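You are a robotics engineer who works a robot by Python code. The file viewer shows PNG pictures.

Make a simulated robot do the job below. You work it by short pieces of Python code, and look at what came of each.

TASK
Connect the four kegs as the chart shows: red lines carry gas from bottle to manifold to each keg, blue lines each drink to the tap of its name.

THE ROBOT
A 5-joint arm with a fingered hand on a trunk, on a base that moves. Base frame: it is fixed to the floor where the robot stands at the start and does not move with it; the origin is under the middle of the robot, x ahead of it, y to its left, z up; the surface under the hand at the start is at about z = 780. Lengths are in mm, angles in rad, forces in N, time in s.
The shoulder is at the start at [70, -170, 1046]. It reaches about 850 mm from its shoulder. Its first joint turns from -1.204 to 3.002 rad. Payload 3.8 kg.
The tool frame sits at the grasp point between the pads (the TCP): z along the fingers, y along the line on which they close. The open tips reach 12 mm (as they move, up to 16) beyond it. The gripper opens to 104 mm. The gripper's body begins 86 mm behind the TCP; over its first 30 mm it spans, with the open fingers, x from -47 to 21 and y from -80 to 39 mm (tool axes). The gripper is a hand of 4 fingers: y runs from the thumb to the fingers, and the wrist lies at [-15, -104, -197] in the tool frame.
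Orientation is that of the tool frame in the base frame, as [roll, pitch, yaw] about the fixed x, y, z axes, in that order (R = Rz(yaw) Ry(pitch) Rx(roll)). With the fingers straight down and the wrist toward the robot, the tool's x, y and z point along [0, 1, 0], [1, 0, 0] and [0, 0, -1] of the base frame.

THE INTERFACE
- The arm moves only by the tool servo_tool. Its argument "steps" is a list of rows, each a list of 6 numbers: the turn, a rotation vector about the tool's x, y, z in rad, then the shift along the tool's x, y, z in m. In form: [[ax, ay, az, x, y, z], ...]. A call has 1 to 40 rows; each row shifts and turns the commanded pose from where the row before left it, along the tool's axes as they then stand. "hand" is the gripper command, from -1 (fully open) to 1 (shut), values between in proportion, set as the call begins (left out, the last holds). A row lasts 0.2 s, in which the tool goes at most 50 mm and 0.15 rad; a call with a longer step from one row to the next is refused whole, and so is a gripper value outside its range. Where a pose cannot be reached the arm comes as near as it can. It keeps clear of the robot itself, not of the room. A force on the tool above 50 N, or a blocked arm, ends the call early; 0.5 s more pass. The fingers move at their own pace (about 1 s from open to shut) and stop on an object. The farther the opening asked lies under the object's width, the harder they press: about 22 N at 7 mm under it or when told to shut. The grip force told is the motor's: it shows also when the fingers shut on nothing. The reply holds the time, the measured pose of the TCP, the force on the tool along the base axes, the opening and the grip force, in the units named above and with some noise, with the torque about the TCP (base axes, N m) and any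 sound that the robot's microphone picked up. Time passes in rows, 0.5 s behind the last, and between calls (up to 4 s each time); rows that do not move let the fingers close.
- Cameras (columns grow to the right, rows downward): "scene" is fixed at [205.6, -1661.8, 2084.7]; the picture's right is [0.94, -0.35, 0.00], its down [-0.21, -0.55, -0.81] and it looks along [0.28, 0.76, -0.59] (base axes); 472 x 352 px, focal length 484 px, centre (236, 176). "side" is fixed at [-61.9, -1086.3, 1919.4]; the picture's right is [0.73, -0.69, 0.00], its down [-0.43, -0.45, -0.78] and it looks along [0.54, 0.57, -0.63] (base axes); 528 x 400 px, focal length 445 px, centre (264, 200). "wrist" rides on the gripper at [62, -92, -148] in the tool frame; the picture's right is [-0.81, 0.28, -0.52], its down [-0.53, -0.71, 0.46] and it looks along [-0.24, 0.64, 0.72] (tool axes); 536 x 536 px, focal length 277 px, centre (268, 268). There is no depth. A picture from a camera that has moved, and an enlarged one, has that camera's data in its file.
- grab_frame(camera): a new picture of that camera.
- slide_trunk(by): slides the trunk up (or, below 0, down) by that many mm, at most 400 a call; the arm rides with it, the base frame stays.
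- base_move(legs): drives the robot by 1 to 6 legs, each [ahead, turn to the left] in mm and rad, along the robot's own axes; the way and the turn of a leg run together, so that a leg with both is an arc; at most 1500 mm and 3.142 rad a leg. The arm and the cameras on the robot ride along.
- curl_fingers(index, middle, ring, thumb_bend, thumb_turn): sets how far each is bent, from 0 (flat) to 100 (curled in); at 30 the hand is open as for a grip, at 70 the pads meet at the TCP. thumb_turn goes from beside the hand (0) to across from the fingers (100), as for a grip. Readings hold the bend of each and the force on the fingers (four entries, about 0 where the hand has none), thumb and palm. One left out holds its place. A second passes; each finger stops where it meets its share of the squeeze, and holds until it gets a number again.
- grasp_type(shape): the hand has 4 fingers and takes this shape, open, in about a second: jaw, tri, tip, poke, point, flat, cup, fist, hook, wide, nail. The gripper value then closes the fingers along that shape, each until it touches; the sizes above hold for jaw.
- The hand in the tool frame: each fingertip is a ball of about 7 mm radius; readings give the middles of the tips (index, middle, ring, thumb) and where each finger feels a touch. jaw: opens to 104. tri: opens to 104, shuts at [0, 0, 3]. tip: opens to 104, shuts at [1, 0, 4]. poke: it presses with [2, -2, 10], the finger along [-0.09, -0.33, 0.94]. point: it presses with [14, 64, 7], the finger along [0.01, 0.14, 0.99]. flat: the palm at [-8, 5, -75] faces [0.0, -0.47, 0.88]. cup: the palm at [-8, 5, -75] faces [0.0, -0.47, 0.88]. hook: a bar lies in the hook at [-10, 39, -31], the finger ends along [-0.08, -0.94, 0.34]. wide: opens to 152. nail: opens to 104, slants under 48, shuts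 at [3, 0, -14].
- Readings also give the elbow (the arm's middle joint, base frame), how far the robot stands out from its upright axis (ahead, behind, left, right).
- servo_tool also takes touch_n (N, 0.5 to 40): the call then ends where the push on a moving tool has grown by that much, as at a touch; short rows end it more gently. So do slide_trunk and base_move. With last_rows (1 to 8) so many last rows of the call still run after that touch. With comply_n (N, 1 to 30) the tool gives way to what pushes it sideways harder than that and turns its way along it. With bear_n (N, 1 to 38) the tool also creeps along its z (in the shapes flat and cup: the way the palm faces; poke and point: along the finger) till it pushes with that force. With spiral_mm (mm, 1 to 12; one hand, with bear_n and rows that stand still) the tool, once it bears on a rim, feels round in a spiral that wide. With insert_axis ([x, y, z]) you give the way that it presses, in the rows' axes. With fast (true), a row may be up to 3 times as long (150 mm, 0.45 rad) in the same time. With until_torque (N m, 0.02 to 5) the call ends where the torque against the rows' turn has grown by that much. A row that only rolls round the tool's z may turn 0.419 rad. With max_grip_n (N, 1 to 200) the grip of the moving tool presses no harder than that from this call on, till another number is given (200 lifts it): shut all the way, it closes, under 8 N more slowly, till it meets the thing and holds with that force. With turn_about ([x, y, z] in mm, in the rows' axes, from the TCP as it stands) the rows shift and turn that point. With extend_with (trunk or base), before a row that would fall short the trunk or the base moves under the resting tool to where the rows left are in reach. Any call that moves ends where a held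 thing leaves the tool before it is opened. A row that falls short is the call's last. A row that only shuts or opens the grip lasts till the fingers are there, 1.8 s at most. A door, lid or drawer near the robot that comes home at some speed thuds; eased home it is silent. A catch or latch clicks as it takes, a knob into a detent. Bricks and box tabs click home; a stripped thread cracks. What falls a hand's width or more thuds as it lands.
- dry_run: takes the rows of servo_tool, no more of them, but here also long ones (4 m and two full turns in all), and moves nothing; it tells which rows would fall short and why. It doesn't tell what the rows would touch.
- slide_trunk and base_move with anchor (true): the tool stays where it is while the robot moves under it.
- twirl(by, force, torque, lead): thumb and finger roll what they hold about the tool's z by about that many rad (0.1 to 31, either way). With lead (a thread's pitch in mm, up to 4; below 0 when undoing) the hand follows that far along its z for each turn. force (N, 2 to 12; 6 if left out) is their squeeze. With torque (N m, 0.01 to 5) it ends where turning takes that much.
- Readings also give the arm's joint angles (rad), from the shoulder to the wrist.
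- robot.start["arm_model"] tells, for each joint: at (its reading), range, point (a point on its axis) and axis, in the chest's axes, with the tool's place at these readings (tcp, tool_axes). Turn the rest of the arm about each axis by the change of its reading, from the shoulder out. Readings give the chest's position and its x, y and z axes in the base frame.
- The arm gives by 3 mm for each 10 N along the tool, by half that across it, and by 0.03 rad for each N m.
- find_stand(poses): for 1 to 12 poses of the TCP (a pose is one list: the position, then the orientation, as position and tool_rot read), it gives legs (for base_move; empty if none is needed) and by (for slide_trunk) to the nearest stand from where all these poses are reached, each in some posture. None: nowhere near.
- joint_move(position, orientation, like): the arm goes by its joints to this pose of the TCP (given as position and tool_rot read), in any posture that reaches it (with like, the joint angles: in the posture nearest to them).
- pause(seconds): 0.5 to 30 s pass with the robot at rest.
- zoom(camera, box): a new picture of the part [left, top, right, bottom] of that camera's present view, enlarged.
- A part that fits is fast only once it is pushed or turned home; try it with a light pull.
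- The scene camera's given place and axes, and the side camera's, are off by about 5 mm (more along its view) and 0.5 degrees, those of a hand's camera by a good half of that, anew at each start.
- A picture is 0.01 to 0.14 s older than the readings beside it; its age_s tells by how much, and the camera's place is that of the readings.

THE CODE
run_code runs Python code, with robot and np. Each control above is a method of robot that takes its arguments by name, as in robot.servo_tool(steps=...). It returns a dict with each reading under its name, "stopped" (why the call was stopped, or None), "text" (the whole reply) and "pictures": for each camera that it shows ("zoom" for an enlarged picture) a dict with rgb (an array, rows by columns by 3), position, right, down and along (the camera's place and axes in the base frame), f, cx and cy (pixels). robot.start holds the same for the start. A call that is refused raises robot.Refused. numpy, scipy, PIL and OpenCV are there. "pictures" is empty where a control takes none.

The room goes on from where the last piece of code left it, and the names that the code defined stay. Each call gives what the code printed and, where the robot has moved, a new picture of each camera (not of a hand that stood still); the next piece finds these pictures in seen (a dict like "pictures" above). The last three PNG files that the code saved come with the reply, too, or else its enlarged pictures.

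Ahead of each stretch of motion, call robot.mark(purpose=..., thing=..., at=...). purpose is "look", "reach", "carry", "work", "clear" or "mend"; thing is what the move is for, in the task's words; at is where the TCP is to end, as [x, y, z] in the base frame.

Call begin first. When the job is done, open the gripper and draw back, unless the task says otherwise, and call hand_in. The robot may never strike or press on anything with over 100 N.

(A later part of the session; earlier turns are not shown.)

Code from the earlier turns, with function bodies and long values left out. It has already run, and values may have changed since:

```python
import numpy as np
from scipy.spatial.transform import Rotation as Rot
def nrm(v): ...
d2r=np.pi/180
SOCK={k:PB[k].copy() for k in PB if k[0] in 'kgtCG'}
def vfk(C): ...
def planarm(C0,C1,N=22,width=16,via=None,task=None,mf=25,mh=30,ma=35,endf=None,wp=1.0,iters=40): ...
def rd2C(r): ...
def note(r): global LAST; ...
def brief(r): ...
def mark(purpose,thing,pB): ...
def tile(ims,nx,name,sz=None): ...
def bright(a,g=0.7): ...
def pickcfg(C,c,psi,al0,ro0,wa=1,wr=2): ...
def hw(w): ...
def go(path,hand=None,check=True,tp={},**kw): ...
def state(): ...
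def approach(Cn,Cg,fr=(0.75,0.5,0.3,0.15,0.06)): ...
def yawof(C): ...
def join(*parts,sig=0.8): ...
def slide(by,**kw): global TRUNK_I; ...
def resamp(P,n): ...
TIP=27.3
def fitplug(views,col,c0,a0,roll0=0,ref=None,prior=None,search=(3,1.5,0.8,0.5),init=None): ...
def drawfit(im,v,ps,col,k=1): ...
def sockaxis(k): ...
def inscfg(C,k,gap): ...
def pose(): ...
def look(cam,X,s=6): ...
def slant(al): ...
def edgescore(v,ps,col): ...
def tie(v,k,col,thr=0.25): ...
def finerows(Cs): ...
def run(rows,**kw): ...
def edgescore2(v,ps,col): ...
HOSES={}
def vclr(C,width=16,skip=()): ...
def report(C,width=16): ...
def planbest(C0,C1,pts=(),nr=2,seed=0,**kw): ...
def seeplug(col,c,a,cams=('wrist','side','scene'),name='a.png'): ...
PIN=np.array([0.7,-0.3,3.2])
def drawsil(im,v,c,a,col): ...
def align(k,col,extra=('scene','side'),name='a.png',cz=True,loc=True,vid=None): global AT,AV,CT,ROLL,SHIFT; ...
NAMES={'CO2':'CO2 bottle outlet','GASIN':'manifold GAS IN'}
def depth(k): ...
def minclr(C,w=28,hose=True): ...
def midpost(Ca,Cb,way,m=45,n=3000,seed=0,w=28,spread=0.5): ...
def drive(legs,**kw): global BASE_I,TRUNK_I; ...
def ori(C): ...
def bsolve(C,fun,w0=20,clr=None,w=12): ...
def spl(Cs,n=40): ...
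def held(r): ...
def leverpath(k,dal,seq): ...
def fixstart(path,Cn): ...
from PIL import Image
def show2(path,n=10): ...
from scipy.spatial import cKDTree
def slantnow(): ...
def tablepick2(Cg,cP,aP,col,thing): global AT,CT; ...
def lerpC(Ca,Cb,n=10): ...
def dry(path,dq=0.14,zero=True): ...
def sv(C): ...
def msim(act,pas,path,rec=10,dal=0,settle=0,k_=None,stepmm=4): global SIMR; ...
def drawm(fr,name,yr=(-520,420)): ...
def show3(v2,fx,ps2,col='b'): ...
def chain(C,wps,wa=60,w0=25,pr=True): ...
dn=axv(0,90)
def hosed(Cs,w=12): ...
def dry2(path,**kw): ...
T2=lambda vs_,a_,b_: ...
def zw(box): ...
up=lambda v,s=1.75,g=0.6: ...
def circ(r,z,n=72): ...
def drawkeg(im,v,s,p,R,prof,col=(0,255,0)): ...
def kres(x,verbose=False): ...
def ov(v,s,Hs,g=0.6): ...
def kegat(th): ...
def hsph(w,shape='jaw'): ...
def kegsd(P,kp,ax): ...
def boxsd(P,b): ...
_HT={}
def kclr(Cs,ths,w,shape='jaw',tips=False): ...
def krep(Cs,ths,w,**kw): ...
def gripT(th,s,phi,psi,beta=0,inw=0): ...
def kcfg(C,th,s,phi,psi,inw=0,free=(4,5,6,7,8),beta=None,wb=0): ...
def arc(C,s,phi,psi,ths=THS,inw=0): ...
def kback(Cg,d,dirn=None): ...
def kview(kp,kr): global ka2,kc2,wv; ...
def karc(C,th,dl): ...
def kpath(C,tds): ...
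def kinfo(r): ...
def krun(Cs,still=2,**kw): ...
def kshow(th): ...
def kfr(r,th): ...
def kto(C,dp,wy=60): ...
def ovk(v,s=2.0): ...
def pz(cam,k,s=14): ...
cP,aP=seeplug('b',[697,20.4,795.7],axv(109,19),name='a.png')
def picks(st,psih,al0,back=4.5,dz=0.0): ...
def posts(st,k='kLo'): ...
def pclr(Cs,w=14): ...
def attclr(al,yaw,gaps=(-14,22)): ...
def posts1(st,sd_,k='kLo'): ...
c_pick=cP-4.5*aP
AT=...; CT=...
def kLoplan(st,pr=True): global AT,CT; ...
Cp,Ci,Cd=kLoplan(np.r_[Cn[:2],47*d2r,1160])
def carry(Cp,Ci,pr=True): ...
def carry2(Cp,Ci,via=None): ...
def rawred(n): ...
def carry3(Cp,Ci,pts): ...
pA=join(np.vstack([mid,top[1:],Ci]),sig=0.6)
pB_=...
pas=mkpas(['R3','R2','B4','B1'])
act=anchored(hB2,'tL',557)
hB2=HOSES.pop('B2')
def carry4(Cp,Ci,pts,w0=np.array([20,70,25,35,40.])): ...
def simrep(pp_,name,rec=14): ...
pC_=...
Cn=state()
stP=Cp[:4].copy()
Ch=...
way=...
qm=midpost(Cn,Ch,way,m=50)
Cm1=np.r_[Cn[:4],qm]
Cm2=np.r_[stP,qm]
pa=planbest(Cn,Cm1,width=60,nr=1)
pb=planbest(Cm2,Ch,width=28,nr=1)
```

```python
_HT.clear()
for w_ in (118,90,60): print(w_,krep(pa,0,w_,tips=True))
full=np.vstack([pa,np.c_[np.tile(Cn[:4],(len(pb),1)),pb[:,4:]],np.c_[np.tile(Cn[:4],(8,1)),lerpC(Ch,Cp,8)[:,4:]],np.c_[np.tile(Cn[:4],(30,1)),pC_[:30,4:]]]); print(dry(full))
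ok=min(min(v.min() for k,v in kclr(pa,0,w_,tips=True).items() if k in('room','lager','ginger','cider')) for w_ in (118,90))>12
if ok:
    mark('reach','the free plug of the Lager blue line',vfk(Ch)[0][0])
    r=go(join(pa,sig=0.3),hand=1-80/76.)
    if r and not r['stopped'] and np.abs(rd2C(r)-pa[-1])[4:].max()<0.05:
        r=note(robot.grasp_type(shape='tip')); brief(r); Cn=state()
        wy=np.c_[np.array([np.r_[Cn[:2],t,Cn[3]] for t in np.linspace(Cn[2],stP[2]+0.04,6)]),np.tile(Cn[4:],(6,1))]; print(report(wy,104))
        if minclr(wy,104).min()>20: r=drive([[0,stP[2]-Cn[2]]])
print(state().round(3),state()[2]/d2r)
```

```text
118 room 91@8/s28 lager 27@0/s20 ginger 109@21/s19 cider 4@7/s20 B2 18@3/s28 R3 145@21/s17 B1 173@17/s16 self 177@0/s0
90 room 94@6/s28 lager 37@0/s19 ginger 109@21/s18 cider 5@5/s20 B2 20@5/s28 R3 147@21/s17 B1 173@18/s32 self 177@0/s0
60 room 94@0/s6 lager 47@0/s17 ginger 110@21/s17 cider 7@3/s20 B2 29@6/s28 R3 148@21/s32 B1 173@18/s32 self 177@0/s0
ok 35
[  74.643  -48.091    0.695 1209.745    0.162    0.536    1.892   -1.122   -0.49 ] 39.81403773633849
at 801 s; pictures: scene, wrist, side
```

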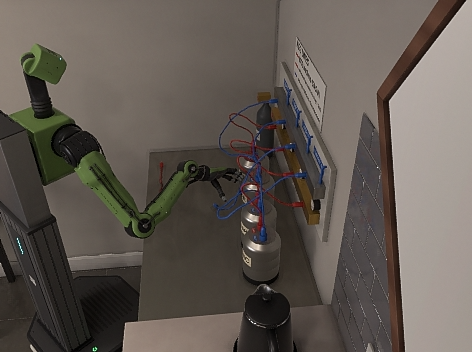

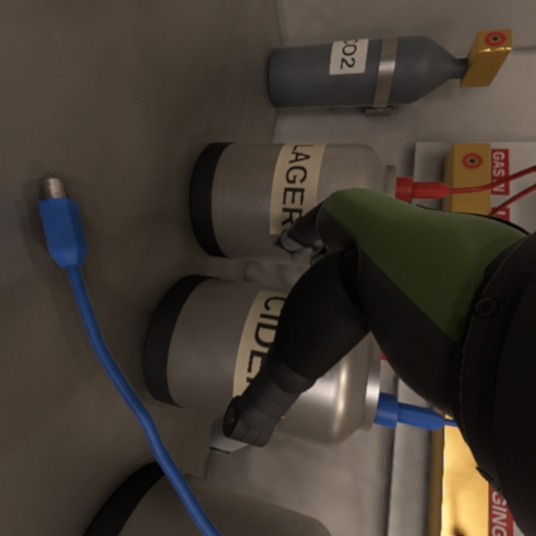

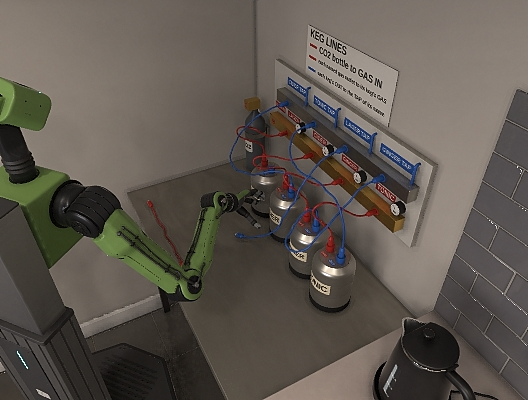

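```python
Cn=state(); vv=[]
for f_,dp in ((0.15,(-26,4,10)),(0.35,(-34,6,18)),(0.65,(-20,4,14))):
    Cs=pa[int(round(f_*(len(pa)-1)))]; t_=vfk(Cs)[0][0]+np.array(dp,float); vv.append(bsolve(Cs,lambda p,R:2*(p-t_),w0=40))
pa2=spl([Cn]+vv+[np.r_[Cn[:4],qm]],40)
for w_ in (118,90): print(w_,krep(pa2,0,w_,tips=True))
print(report(pa2,104),dry(pa2))
ok=min(min(v.min() for k,v in kclr(pa2,0,w_,tips=True).items() if k in('room','lager','ginger','cider')) for w_ in (118,90))>15
if ok:
    mark('reach','the free plug of the Lager blue line',vfk(Ch)[0][0])
    r=go(pa2,hand=1-104/76.)
    if r and not r['stopped'] and np.abs(rd2C(r)-pa2[-1])[4:].max()<0.05:
        r=note(robot.grasp_type(shape='tip')); brief(r); Cn=state()
        wy=np.c_[np.array([np.r_[Cn[:2],t,Cn[3]] for t in np.linspace(Cn[2],stP[2]+0.04,6)]),np.tile(Cn[4:],(6,1))]; print(report(wy,104))
        if minclr(wy,104).min()>20: r=drive([[0,stP[2]-Cn[2]]])
print(state().round(3),state()[2]/d2r)
```

```text
118 room 94@0/s57 lager 27@0/s20 ginger 109@39/s19 cider 21@0/s20 B2 23@0/s28 R3 145@39/s17 B1 174@33/s16 self 177@0/s0
90 room 94@0/s6 lager 37@0/s19 ginger 109@39/s18 cider 13@0/s20 B2 29@1/s28 R3 147@39/s17 B1 175@38/s32 self 177@0/s0
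fing 31@0 hand 69@0 arm 94@0 body 350@0 self 177@0 cam 89@0 hose 25@1 jlim 0.30 ok 17
[  74.643  -48.091    0.695 1209.745    0.162    0.536    1.892   -1.122   -0.49 ] 39.81403773633849
at 801 s; pictures: scene, wrist, side
```

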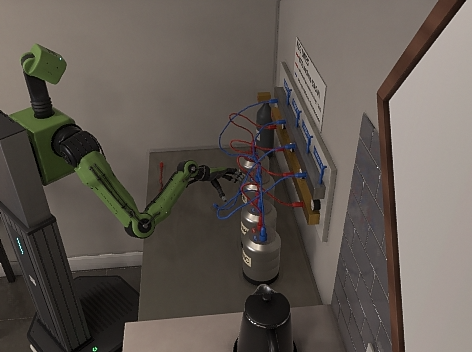

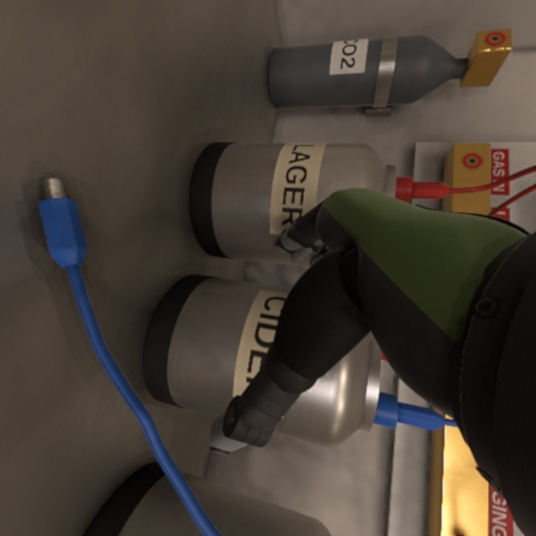

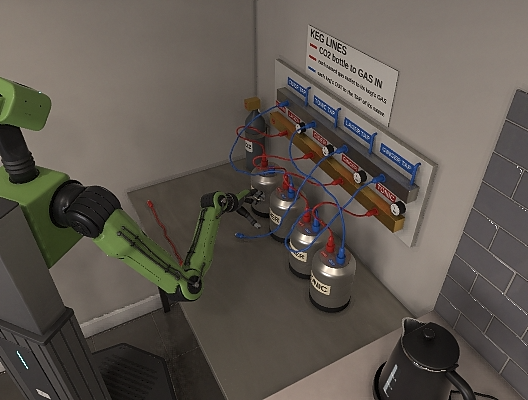

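```python
ok=min(min(v.min() for k,v in kclr(pa2,0,w_,tips=True).items() if k in('room','lager','ginger','cider')) for w_ in (118,104))>15
print(ok)
if ok:
    mark('reach','the free plug of the Lager blue line',vfk(Ch)[0][0])
    r=go(pa2,hand=1-104/76.)
    if r and not r['stopped'] and np.abs(rd2C(r)-pa2[-1])[4:].max()<0.05:
        r=note(robot.grasp_type(shape='tip')); brief(r); Cn=state()
        wy=np.c_[np.array([np.r_[Cn[:2],t,Cn[3]] for t in np.linspace(Cn[2],stP[2]+0.04,6)]),np.tile(Cn[4:],(6,1))]; print(report(wy,104))
        if minclr(wy,104).min()>20: r=drive([[0,stP[2]-Cn[2]]])
print(state().round(3),state()[2]/d2r)
```

```text
True
t 804.7 stop None | p [700.2 -41.7 920.8] F [-0.4  0.1 -0.5] T [0.0, 0.01, 0.05] w 102.7 gf 0.0 | base [ 74.  -48.2] 39.81 h 1210.7 q [-0.468  1.41   2.159 -0.794  1.632] | model err [0.2 0.2 0.2] [ 0.001 -0.002  0.002]
    {"joints allow a turn about the tool's z of": [0.0, 0.0], 'stops so far': 1}
   rows 16 miss [-0.1 -0.4 -0.2] [ 0.05 -0.05  0.19] dq [ 0.955  0.    -0.005 -0.004  0.005 -0.005]
t 805.6 stop None | p [700.2 -41.8 920.5] F [-0.2 -0.4 -0.1] T [-0.01, 0.0, 0.03] w 100.0 gf 0.1 | base [ 74.2 -48.1] 39.81 h 1210.7 q [-0.468  1.41   2.161 -0.794  1.63 ] | model err [ 0.6 -0.6 -0.3] [-0.    -0.002 -0.001]
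    {'stops so far': 1}
fing 43@0 hand 98@2 arm 216@0 body 351@0 self 269@5 cam 90@1 hose 39@5 jlim 0.35
t 806.7 stop None | p [695.8  36.  921.6] F [ 0.5 -0.4 -0.1] T [-0.06, 0.03, -0.02] w 104.2 gf 0.0 | base [ 74.2 -48.5] 46.87 h 1210.7 q [-0.468  1.41   2.161 -0.794  1.63 ] | model err [1.9 0.8 0.8] [-0.001 -0.002 -0.   ]
    {'stops so far': 1}
[  75.635  -47.913    0.818 1211.276   -0.468    1.41     2.161   -0.794    1.63 ] 46.8746778394841
at 807 s; pictures: scene, wrist, side
```

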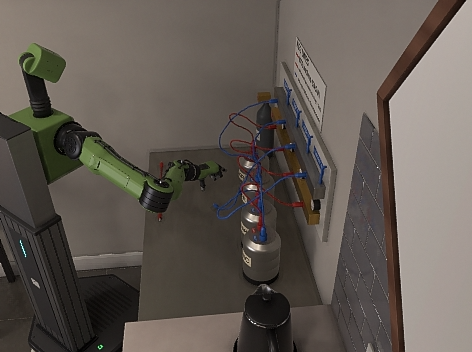

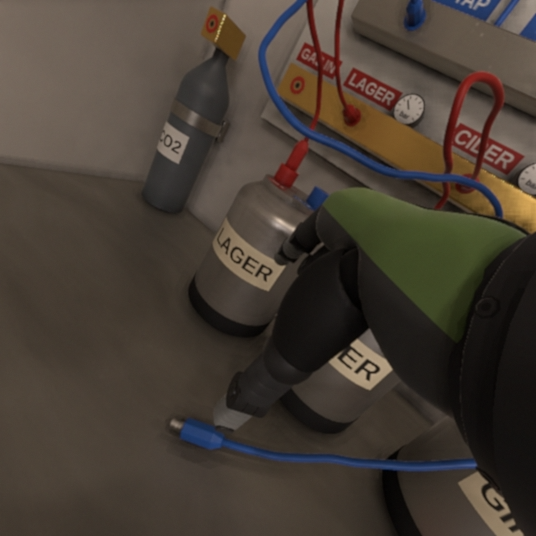

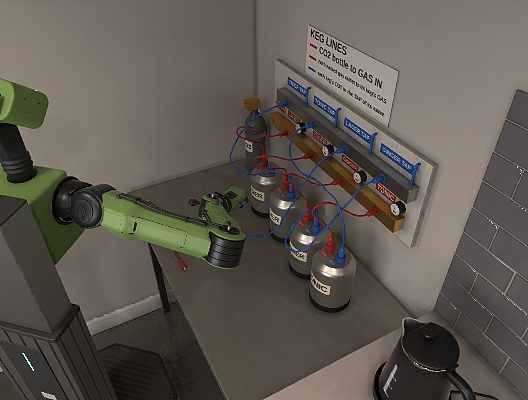

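```python
Cn=state(); st=np.r_[Cn[:3],1157]; hB2=HOSES.pop('B2'); Cp,Ci,Cd=kLoplan(st); HOSES['B2']=hB2
def hoverof(Cp,dz=33): return bsolve(Cp,lambda p,R:np.r_[3*(p+R@PIN-c_pick-[0,0,dz]),60*Rot.from_matrix(R@vfk(Cp)[1][0].T).as_rotvec()],w0=np.array([5,80,10,15,5.]))
Ch=hoverof(Cp); print(Ch[4:].round(2),ori(Ch))
wy=lerpC(Cn,np.r_[st,Cn[4:]],6); print(report(wy,104)); pb=planarm(wy[-1],Ch,width=28)[0]; print(report(pb,28),report(pb[:8],104))
if minclr(wy,104).min()>20 and minclr(pb,28).min()>25 and minclr(pb[:8],104).min()>10:
    r=slide(st[3]-Cn[3]); Cn=state(); Cp,al,ro,e,ey=pickcfg(np.r_[Cn[:4],Cp[4:]],c_pick,105.4*d2r,20,0); Ch2=hoverof(Cp)
    pb=fixstart(pb+np.linspace(0,1,len(pb))[:,None]*(Ch2-Ch),Cn); print(report(pb,28))
    if minclr(pb,28).min()>25: r=go(pb,hand=hw(28))
vw=look('wrist',cP,5); Image.fromarray(bright(vw['rgb'])).save('a.png')
```

```text
pick [-0.92  2.01  1.9  -0.44  2.63] al 18 ro 1 slant 41 | post [-0.65  2.37  1.53 -0.09  1.34] [-0.74  2.41  1.55 -0.22  1.42] yaw -4>-9 0.0
[-0.84  1.93  2.08 -0.78  2.52] psi 101 al 15 ro -11
fing 51@5 hand 85@5 arm 163@5 body 309@5 self 269@0 cam 90@0 hose 44@0 jlim 0.35
fing 35@21 hand 68@21 arm 163@21 body 309@0 self 261@21 cam 90@21 hose 28@21 jlim 0.32 fing 46@7 hand 78@7 arm 163@0 body 309@0 self 269@0 cam 90@7 hose 57@7 jlim 0.35
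t 807.9 stop None | p [695.6  34.8 868. ] F [ 0.1  0.  -0.3] T [0.0, -0.01, 0.02] w 104.2 gf 0.0 | base [ 73.9 -46.5] 46.83 h 1155.0 q [-0.468  1.415  2.161 -0.794  1.635] | model err [ 1.4 -2.2  1.8] [-0.002 -0.001  0.   ]
    {'stops so far': 1}
fing 35@21 hand 68@21 arm 162@21 body 309@0 self 261@21 cam 90@21 hose 28@21 jlim 0.32
t 810.5 stop None | p [697.9  18.3 829.8] F [0.4 0.  0. ] T [-0.04, 0.02, 0.01] w 26.2 gf 0.1 | base [ 74.4 -48.2] 46.83 h 1157.5 q [-0.831  1.923  2.079 -0.785  2.508] | model err [ 1.   0.3 -0.9] [-0.    -0.003 -0.002]
    {"joints allow a turn about the tool's z of": [0.0, 0.0], 'stops so far': 1}
   rows 8 miss [-1.  -1.  -0.3] [ 0.09 -0.08 -0.2 ] dq [ 1.167  0.003 -0.01   0.003 -0.002 -0.007]
at 810 s; pictures: scene, wrist, side, a.png
```

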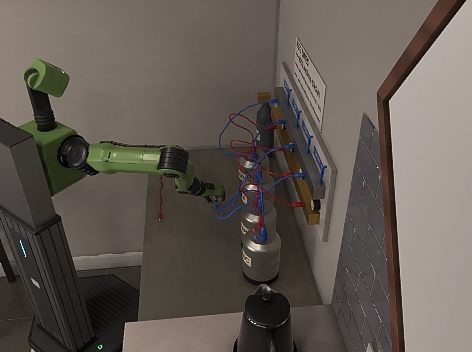

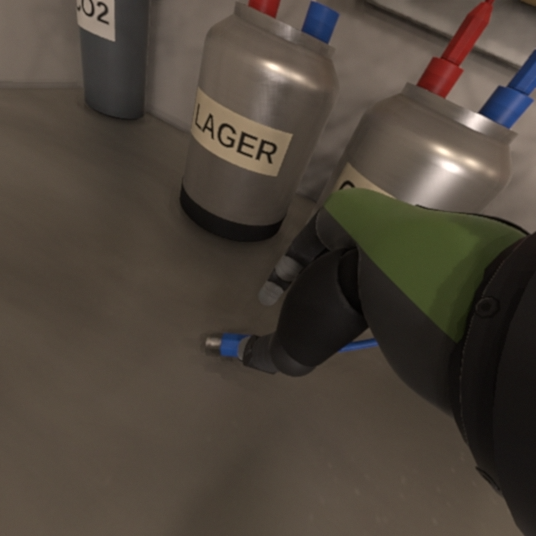

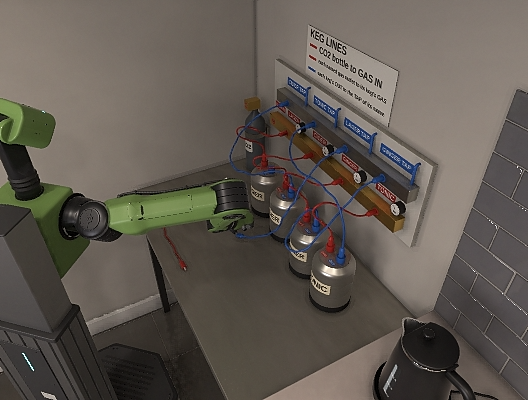

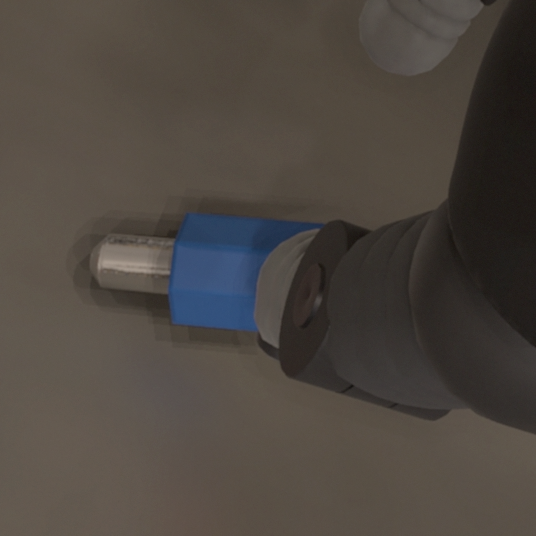

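```python
print('before',cP.round(1),aP.round(3))
im=bright(vw['rgb']); drawsil(im,vw,cP,aP,'b')
F=[]
for ds in (-2,0,2):
    ps=fitplug([vw],'b',cP+ds*aP,aP,0,ref=np.array([0,0,1.]),search=(3,1.5,0.8),prior=[3,3,1.0,0.05,0.05,0.2])[0]; F.append((edgescore2(vw,ps,'b'),ps)); print(round(F[-1][0],2),ps[0].round(1),ps[1].round(2))
ps=max(F,key=lambda x:x[0])[1]; im2=bright(vw['rgb']); drawfit(im2,vw,ps,'b'); tile([im,im2],2,'a1.png')
c3,a3=seeplug('b',cP,aP,name='a0.png')
```

```text
before [697.6  24.2 793. ] [-0.246  0.89  -0.385]
0.94 [697.6  23.1 792.4] [-0.25  0.89 -0.38]
0.94 [697.6  23.1 792.3] [-0.26  0.89 -0.38]
0.94 [697.7  23.2 792.1] [-0.26  0.89 -0.38]
plug at [696.6  22.9 794. ] axis [-0.256  0.889 -0.38 ] heading 106.1 dip 22.3 mask fit [696.3  22.6 794.6]
at 810 s; pictures: a1.png, a0.png
```

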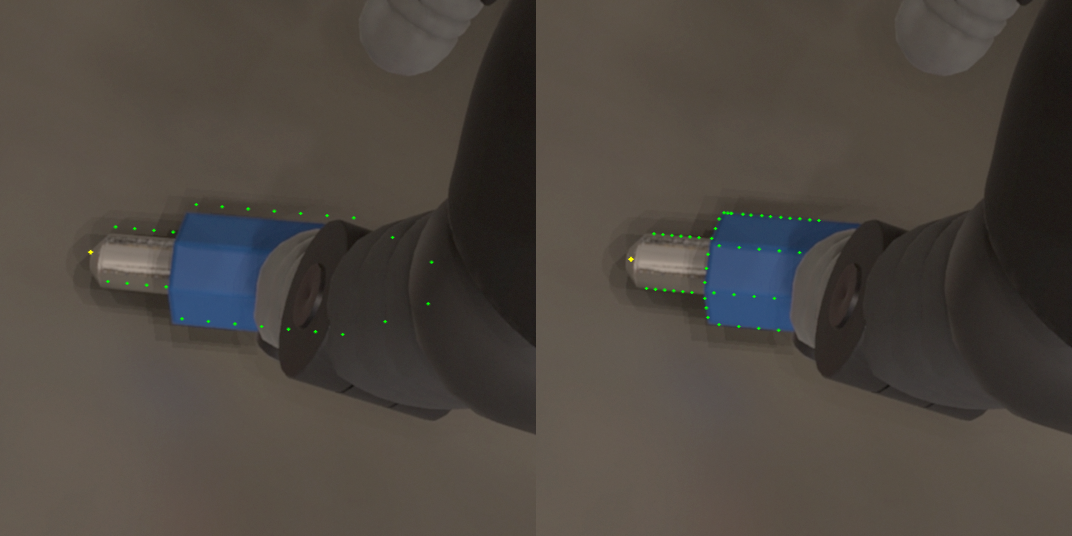

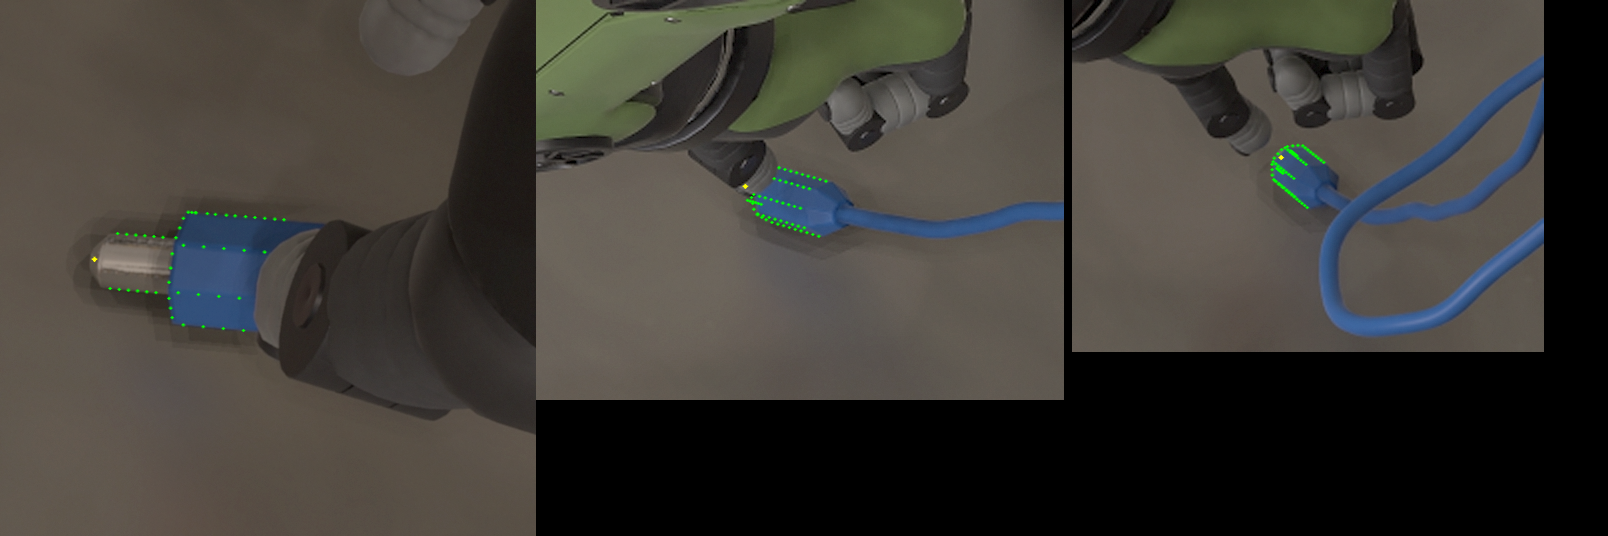

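```python
cP=np.array([696.8,22.9,793.6]); aP=nrm(np.array([-0.256,0.889,-0.38])); c_pick=cP-4.5*aP+[0,0,-0.8]
Cn=state(); Cp,al,ro,e,ey=pickcfg(np.r_[Cn[:4],Cp[4:]],c_pick,106*d2r,19,0); print(Cp[4:].round(2),al,ro,e)
hB2=HOSES.pop('B2'); path=join(approach(Cn,Cp,fr=(0.7,0.4,0.15)),sig=0.3); show2(path,6); print(dry(path))
if np.abs(path[:,4:]-Cn[4:]).max()<0.5 and minclr(path,28).min()>3:
    r=tablepick2(Cp,cP,aP,'b','the free plug of the Lager blue line')
```

```text
[-0.92  2.    1.9  -0.43  2.61] 17.79145854216762 0.37969887858872287 0.006106681290681255
[697.  24. 825.] [-0.1   0.9  -0.42] [-0.83  1.92  2.08 -0.79  2.51] y [0.96 0.19 0.18] clr 36
[697.  24. 823.] [-0.12  0.9  -0.41] [-0.82  1.9   2.06 -0.74  2.49] y [0.96 0.2  0.17] clr 34
[697.  24. 818.] [-0.16  0.91 -0.39] [-0.81  1.86  2.02 -0.64  2.45] y [0.96 0.23 0.14] clr 30
[697.  24. 813.] [-0.21  0.91 -0.36] [-0.81  1.85  1.98 -0.55  2.45] y [0.96 0.26 0.1 ] clr 25
[697.  23. 804.] [-0.24  0.9  -0.37] [-0.85  1.91  1.93 -0.47  2.51] y [0.96 0.28 0.05] clr 17
[697.  23. 793.] [-0.25  0.89 -0.39] [-0.92  2.    1.9  -0.43  2.61] y [ 0.96  0.28 -0.01] clr 6
ok 5
fing 6@9 hand 48@9 arm 146@9 body 309@0 self 258@9 cam 90@9 hose 115@0 jlim 0.23
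t 812.1 stop None | p [698.3  16.2 797.4] F [ 0.2  0.6 -0.2] T [0.02, -0.01, -0.01] w 26.2 gf 0.1 | base [ 74.4 -48.2] 46.83 h 1157.5 q [-0.916  1.991  1.899 -0.433  2.602] | model err [ 0.6 -0.4 -1. ] [0.001 0.001 0.002]
    {"joints allow a turn about the tool's z of": [0.0, 0.0], 'stops so far': 1}
   rows 6 miss [-0.4 -1.2  0.1] [ 0.21 -0.02  0.09] dq [ 0.897  0.003 -0.007  0.002 -0.    -0.006]
rel [ 0.8 -4.8  1.1] psi 106 al 18 ro 0
t 813.6 stop None | p [698.4  16.3 797.1] F [-0.7  0.2 -0.4] T [0.04, -0.04, 0.0] w 10.1 gf 21.5 | base [ 74.4 -48. ] 46.83 h 1157.5 q [-0.918  1.993  1.897 -0.429  2.604] | model err [ 0.9 -0.5 -0.8] [ 0.001 -0.001 -0.001]
    {'mean force': [-0.02, 0.02, 0.03], 'touch': [[1.3, 8.7, 4.1], None, None, [-0.1, -7.2, 2.5]], "joints allow a turn about the tool's z of": [0.0, 0.0], 'stops so far': 1}
in hand [ 5.1 -0.2  3.3] slant 45.2 yaw -2.2 roll 1 score 0.92 pinch mid 0.2
[4.7 0.5 4.4] pinch beyond axis 2.0 back 3.7
[21.0, 0.1, 0.1, 0.1, 20.9, 0.0] [1.6, 11.7, 3.8] [-0.7, -12.5, 1.8]
at 814 s; pictures: scene, wrist, side, a.png
```

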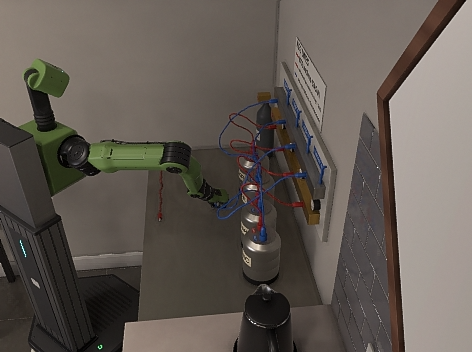

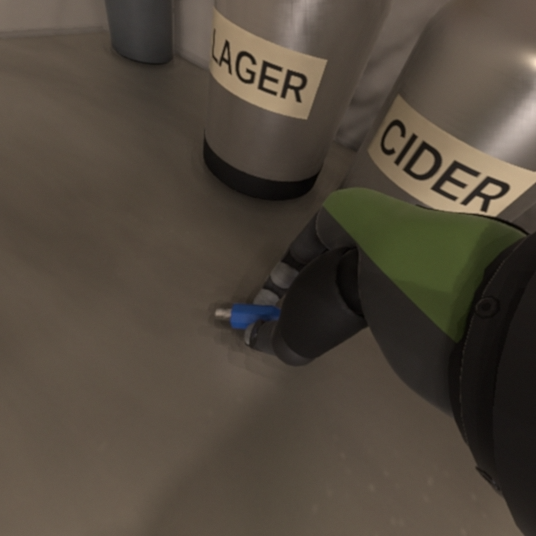

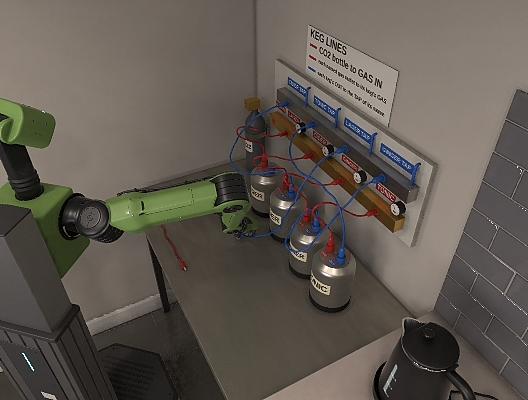

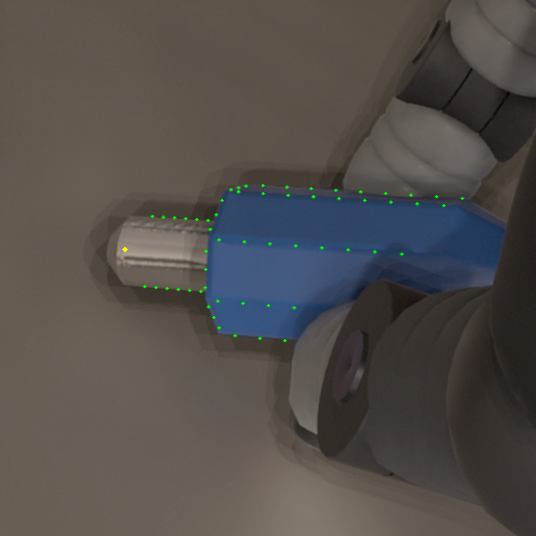

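```python
k='kLo'; SHIFT=np.zeros(3); p,R=pose(); AT=slant(41.5); CT=np.array([4.6,0.2,5.2]); Cn=state()
Ci,e=inscfg(np.r_[Cn[:4],Ci[4:]],k,22); Cd,e2=inscfg(Ci,k,-14); print(Ci[4:].round(2),Cd[4:].round(2),yawof(Ci),yawof(Cd),e,e2)
pC_=carry4(Cn,Ci,[(0.12,(655,25,860)),(0.28,(592,12,965)),(0.45,(572,12,1085)),(0.62,(615,35,1195)),(0.78,(715,72,1230)),(0.9,(805,92,1180))])
show2(pC_,10); print(report(pC_,12),'sv %.2f'%min(sv(C) for C in pC_[::3])); print(dry(pC_))
tipz=np.array([(lambda p,R:(p+R@(CT+TIP*AT))[2])(*[x[0] for x in vfk(C)[:2]]) for C in pC_[:12]]); print(tipz.round(1))
c_=vclr(pC_,12)
if c_['hand'].min()>25 and c_['arm'].min()>25 and c_['fing'][8:].min()>12 and c_['self'].min()>100 and tipz.min()>=tipz[0]-0.3:
    mark('carry','the Lager blue line to the OUT post of the Lager keg',vfk(Ci)[0][0])
    r=go(pC_,tp=dict(v=36,w=0.12))
    if held(r): ps=align(k,'b')
```

```text
[-0.65  2.38  1.51 -0.07  1.36] [-0.74  2.41  1.53 -0.2   1.44] -4.342192153759016 -8.995880943831603 2.710718538765267e-05 0.00015492885202215406
[697.  22. 794.] [-0.26  0.88 -0.4 ] [-0.92  1.99  1.9  -0.43  2.6 ] y [ 0.96  0.28 -0.01] clr 6
[684.  31. 817.] [-0.53  0.81 -0.24] [-0.84  1.94  1.72  0.1   2.49] y [ 0.85  0.52 -0.13] clr 27
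[644.  28. 872.] [-0.81  0.59 -0.03] [-0.77  1.93  1.57  0.66  2.35] y [ 0.58  0.8  -0.17] clr 57
[595.  18. 958.] [-0.97  0.2   0.11] [-0.66  1.97  1.51  1.13  2.21] y [ 0.2   0.98 -0.06] clr 54
[ 574.   17. 1059.] [-0.99 -0.13 -0.  ] [-0.43  2.02  1.53  1.38  2.04] y [-0.13  0.98  0.17] clr 38
[ 592.   29. 1155.] [-0.91 -0.16 -0.37] [-0.15  2.07  1.52  1.38  1.88] y [-0.3   0.88  0.36] clr 62
[ 650.   53. 1219.] [-0.72  0.08 -0.69] [-0.01  2.1   1.47  1.16  1.7 ] y [-0.33  0.84  0.44] clr 75
[ 742.   84. 1221.] [-0.43  0.31 -0.85] [-0.06  2.13  1.49  0.74  1.51] y [-0.23  0.87  0.43] clr 100
[ 826.   96. 1154.] [-0.09  0.19 -0.98] [-0.29  2.21  1.53  0.31  1.24] y [-0.16  0.97  0.2 ] clr 52
[ 873.  101. 1041.] [ 0.  0. -1.] [-0.65  2.38  1.51 -0.07  1.36] y [0.08 1.   0.  ] clr 16
fing 6@0 hand 37@13 arm 71@27 body 310@0 self 225@123 cam 46@63 hose 0@122 jlim 0.19 sv 0.30
ok 34
[782.7 783.8 785.1 786.5 788.2 790.  792.  794.2 796.5 799.  801.7 804.6]
t 821.1 stop None | p [ 872.   100.7 1047.7] F [ 0.2  0.1 -0.1] T [-0.01, 0.0, 0.02] w 10.2 gf 21.8 | base [ 74.1 -46.8] 46.83 h 1155.4 q [-0.653  2.377  1.51  -0.068  1.354] | model err [ 1.2 -1.8  1.7] [-0.  0.  0.]
    {'touch': [[0.3, 6.9, 3.2], None, None, [-1.8, -7.8, 2.8]], "joints allow a turn about the tool's z of": [0.0, 0.0], 'stops so far': 1}
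   rows 35 miss [ 0.3 -0.6 -0. ] [-0.06 -0.02 -0.  ] dq [-1.346 -0.    -0.     0.001 -0.001 -0.001]
holes ['kLo'] tool shift [ 0.7 -0.7  0.4] rot [-0.0001 -0.0003 -0.0003] res 0.0
hole: wrist [ 0.  0. -0.] 1.42 | wrist only tip [ 4.4 -3.8 23.7] score 0.91 | depth by 56 points: +1.8 profile 13 11 17 17 12 16 21 22 22 20 14 11 11
in hand [2.5 0.8 6.6] slant 47.3 yaw -4.7 mid -0.2 | tip - hole [ 5.8 -3.1 23. ] axis [ 0.095 -0.091 -0.991]
at 821 s; pictures: scene, wrist, side, a.png
```

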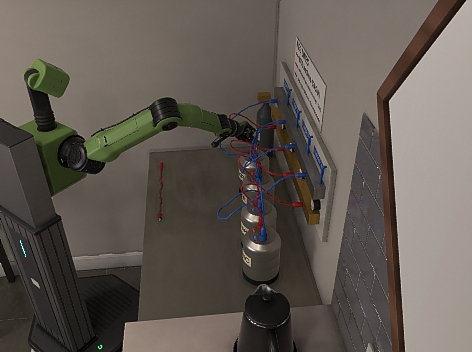

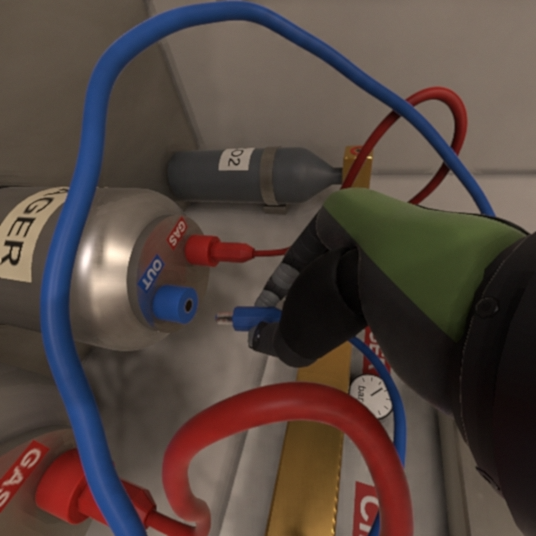

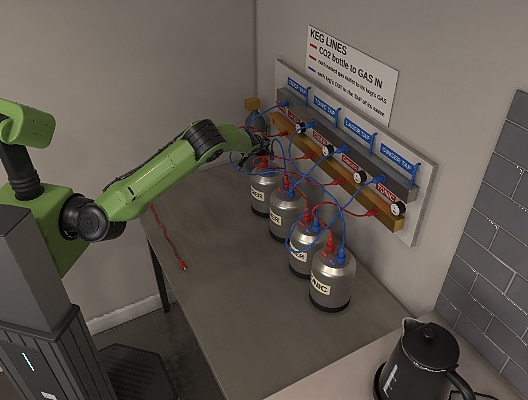

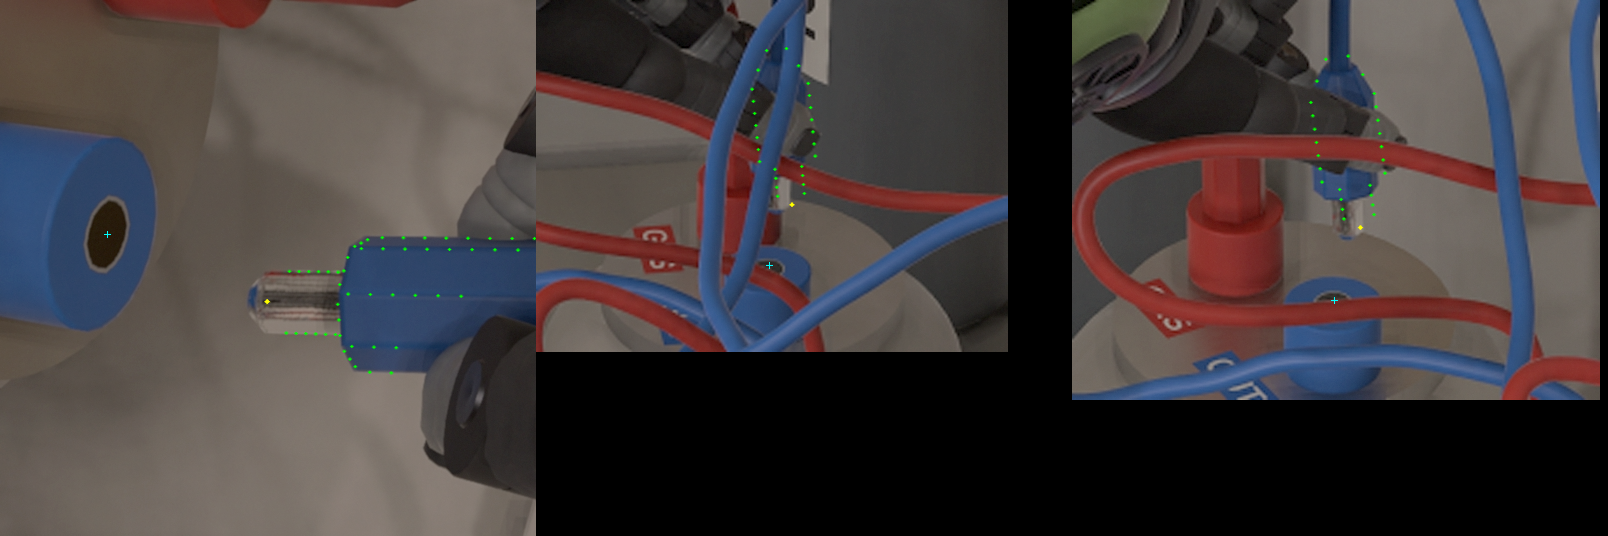

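```python
def jfit(vs,col,als=(36,40,44),ds=(-3,0),prior=[3,3,3,0.1,0.2,0.15]):
    global CT,AT
    p,R=pose(); p=p+SHIFT; best=[]; c0=p+R@CT; los=nrm(c0-vs[0]['position']); a0=R@AT; lp=nrm(los-(los@a0)*a0)
    for al in als:
        a1=nrm(a0+np.tan((al-slantnow())*d2r)*lp*1.2)
        for d in ds:
            q=fitplug(vs,col,c0+d*los,a1,ROLL,ref=R[:,1],search=(1.2,0.8,0.5),prior=prior)[0]; best.append((np.nansum([edgescore(v_,q,col) for v_ in vs]),q))
    best.sort(key=lambda o:-o[0])
    for _,q in best[:4]:
        c_=R.T@(q[0]-p); a_=R.T@q[1]; print(np.round([edgescore(v_,q,col) for v_ in vs],2),c_.round(1),a_.round(3),np.degrees(np.arctan2(a_[2],a_[0])).round(1),'tip-hole',(q[0]+TIP*q[1]-SOCK[k]).round(1),q[1].round(2))
    q=best[0][1]; CT=R.T@(q[0]-p); AT=R.T@q[1]; return q
ps=jfit([AV[0],AV[2]],'b'); show3(AV[0],AV[1:],ps)
```

```text
[0.92 0.94] [ 3.2 -0.4  4.6] [ 0.742 -0.154  0.652] 41.3 tip-hole [ 0.7 -5.9 24. ] [-0.01 -0.15 -0.99]
[0.92 0.94] [ 3.2 -0.5  4.4] [ 0.735 -0.145  0.663] 42.0 tip-hole [ 0.9 -5.7 24.1] [-0.   -0.15 -0.99]
[0.92 0.94] [ 3.2 -0.4  4.5] [ 0.74  -0.151  0.656] 41.6 tip-hole [ 0.8 -5.8 24. ] [-0.01 -0.15 -0.99]
[0.92 0.93] [ 3.1 -0.3  4.8] [ 0.742 -0.154  0.652] 41.3 tip-hole [ 0.9 -5.8 23.9] [-0.01 -0.15 -0.99]
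at 821 s; pictures: a.png
```

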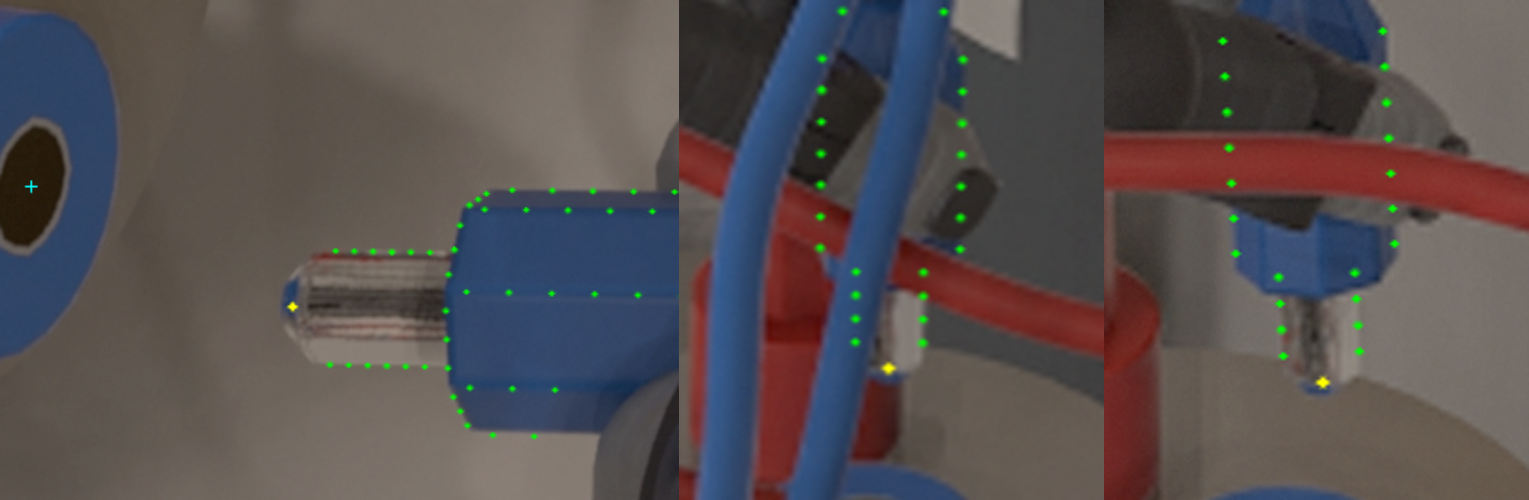

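```python
z3=np.zeros(3); g=-depth(k); path=leverpath(k,0,[(x,0,z3) for x in np.linspace(g,3,6)[1:]]); print(report(path,12),hosed(path)); print(path[-1,4:].round(2),yawof(path[-1]))
Cd=inscfg(path[-1],k,-20)[0]; print(Cd[4:].round(2),yawof(Cd),report(Cd,12),hosed(Cd))
rows=finerows(path); d=robot.dry_run(steps=rows); print(d['text'][:30])
def views3(k,col,cams=('side','scene')):
    global SHIFT
    p,R=pose(); tip=p+R@(CT+AT*TIP); cen=p+R@(CT+AT*2); v=look('wrist',(cen+SOCK[k])/2,6); fx=[look(cm,tip-sockaxis(k)*10,14) for cm in cams]; return v,fx
if 'every row' in d['text'] and minclr(path,12,hose=False).min()>8:
    mark('work','press the plug into the '+NAMES[k],vfk(path[-1])[0][0]+17*sockaxis(k))
    r=run(rows); v,fx=views3(k,'b'); tile([bright(x['rgb']) for x in [v]+fx],3,'a.png')
```

```text
fing 44@5 hand 96@5 arm 165@5 body 309@0 self 223@1 cam 90@5 hose -11@5 jlim 0.17  R5 -2(s3) R2 -11(s42) plug 12
[-0.71  2.4   1.61 -0.39  1.58] -16.192958568134337
[-0.78  2.42  1.61 -0.45  1.63] -18.578166904397797 fing 21@0 hand 73@0 arm 149@0 body 309@0 self 223@0 cam 90@0 hose -12@0 jlim 0.14  R5 6(s3) R2 -14(s42) B4 19(s42) plug 2
every row is in reach
fingerti
t 822.6 stop None | p [ 871.1  102.7 1026.7] F [ 1.  -0.4 -0.7] T [0.0, 0.0, 0.04] w 10.3 gf 21.9 | base [ 74.1 -46.7] 46.83 h 1155.4 q [-0.709  2.396  1.614 -0.384  1.571] | model err [ 1.4 -0.1  0.4] [-0.    -0.002  0.001]
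    {'touch': [[1.5, 7.7, 2.4], None, None, [1.2, -7.9, 3.4]], "joints allow a turn about the tool's z of": [0.175, 0.0], 'stops so far': 1}
at 823 s; pictures: scene, wrist, side, a.png
```

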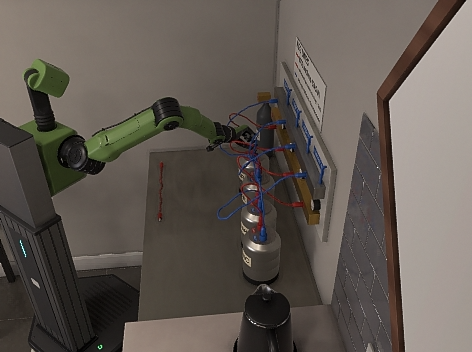

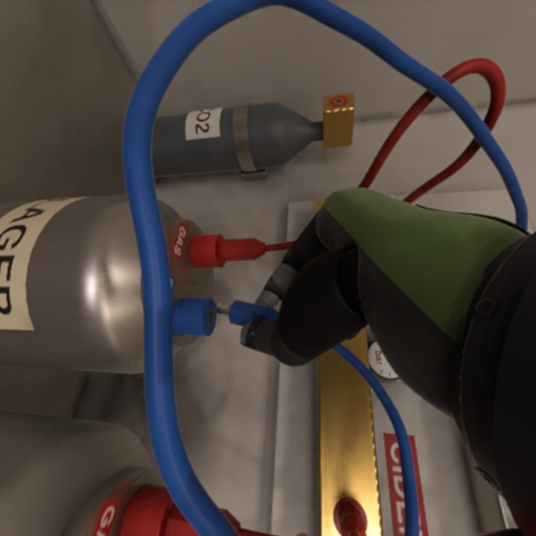

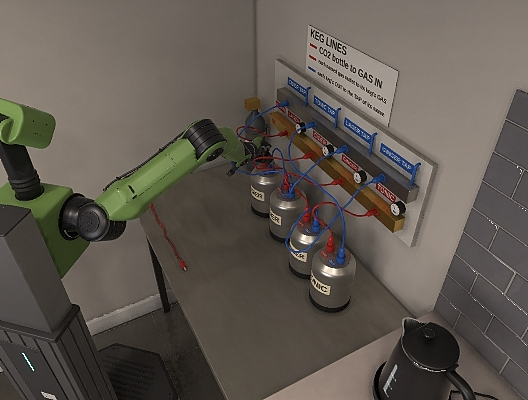

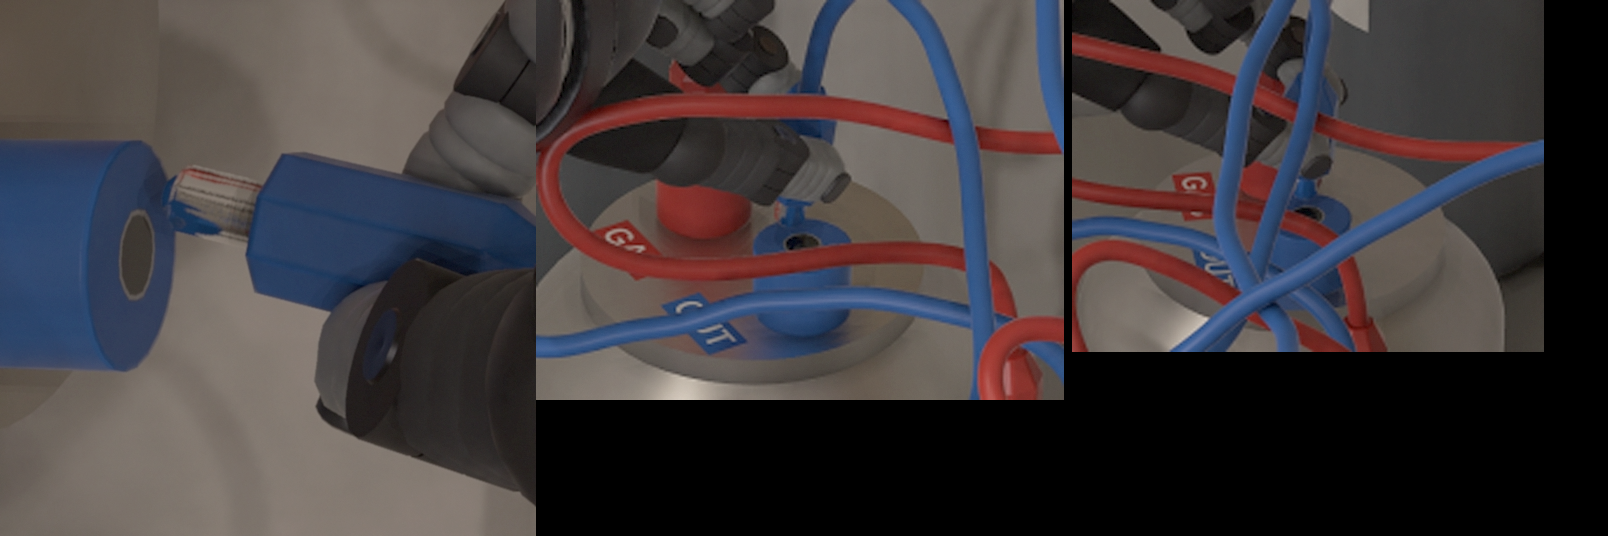

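```python
v,fx=views3(k,'b'); 
def tieall(v,fx,col):
    global SHIFT
    v=dict(v); v['position']=v['position']+SHIFT; v2,sh,sc=tie(v,k,col,0.4); print('wrist tie',None if sh is None else sh.round(1),round(sc,2))
    if sh is not None: SHIFT=SHIFT+sh
    out=[]
    for f in fx:
        f2,sh2,sc=tie(f,k,col,0.55); print(None if sh2 is None else sh2.round(1),round(sc,2)); out.append(f2 if sh2 is not None and np.linalg.norm(sh2)<1.5 else f)
    return v2,out
v2,fx2=tieall(v,fx,'b')
AT=nrm(np.array([0.745,0.09,0.66])); CT=np.array([3.2,0.3,4.6]); ps=jfit([v2,fx2[0]],'b',als=(38,42,45),ds=(-1,1),prior=[2,1.5,2,0.15,0.05,0.15]); show3(v2,fx2,ps)
ha=look('side',[850,20,1100],3.2); hb=look('scene',[850,20,1100],3.4); tile([up(ha),up(hb,1.95)],2,'b.png')
```

```text
wrist tie [ 0.5 -0.6  0.7] 0.44
[0.2 0.3 0.5] 0.73
[0.5 0.2 0.4] 0.65
[0.51 0.68] [4.9 0.5 4.8] [0.684 0.147 0.714] 46.2 tip-hole [4.7 7.9 4.1] [ 0.17  0.26 -0.95]
[0.43 0.67] [4.2 0.1 3.8] [0.783 0.067 0.618] 38.3 tip-hole [0.1 6.4 4.6] [ 0.01  0.23 -0.97]
[0.44 0.63] [4.5 0.2 4. ] [0.731 0.115 0.673] 42.6 tip-hole [2.4 7.2 4.5] [ 0.1   0.25 -0.96]
[0.5  0.51] [4.3 1.3 5.8] [0.699 0.131 0.703] 45.1 tip-hole [5.4 8.1 3.9] [ 0.14  0.25 -0.96]
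at 823 s; pictures: a.png, b.png
```

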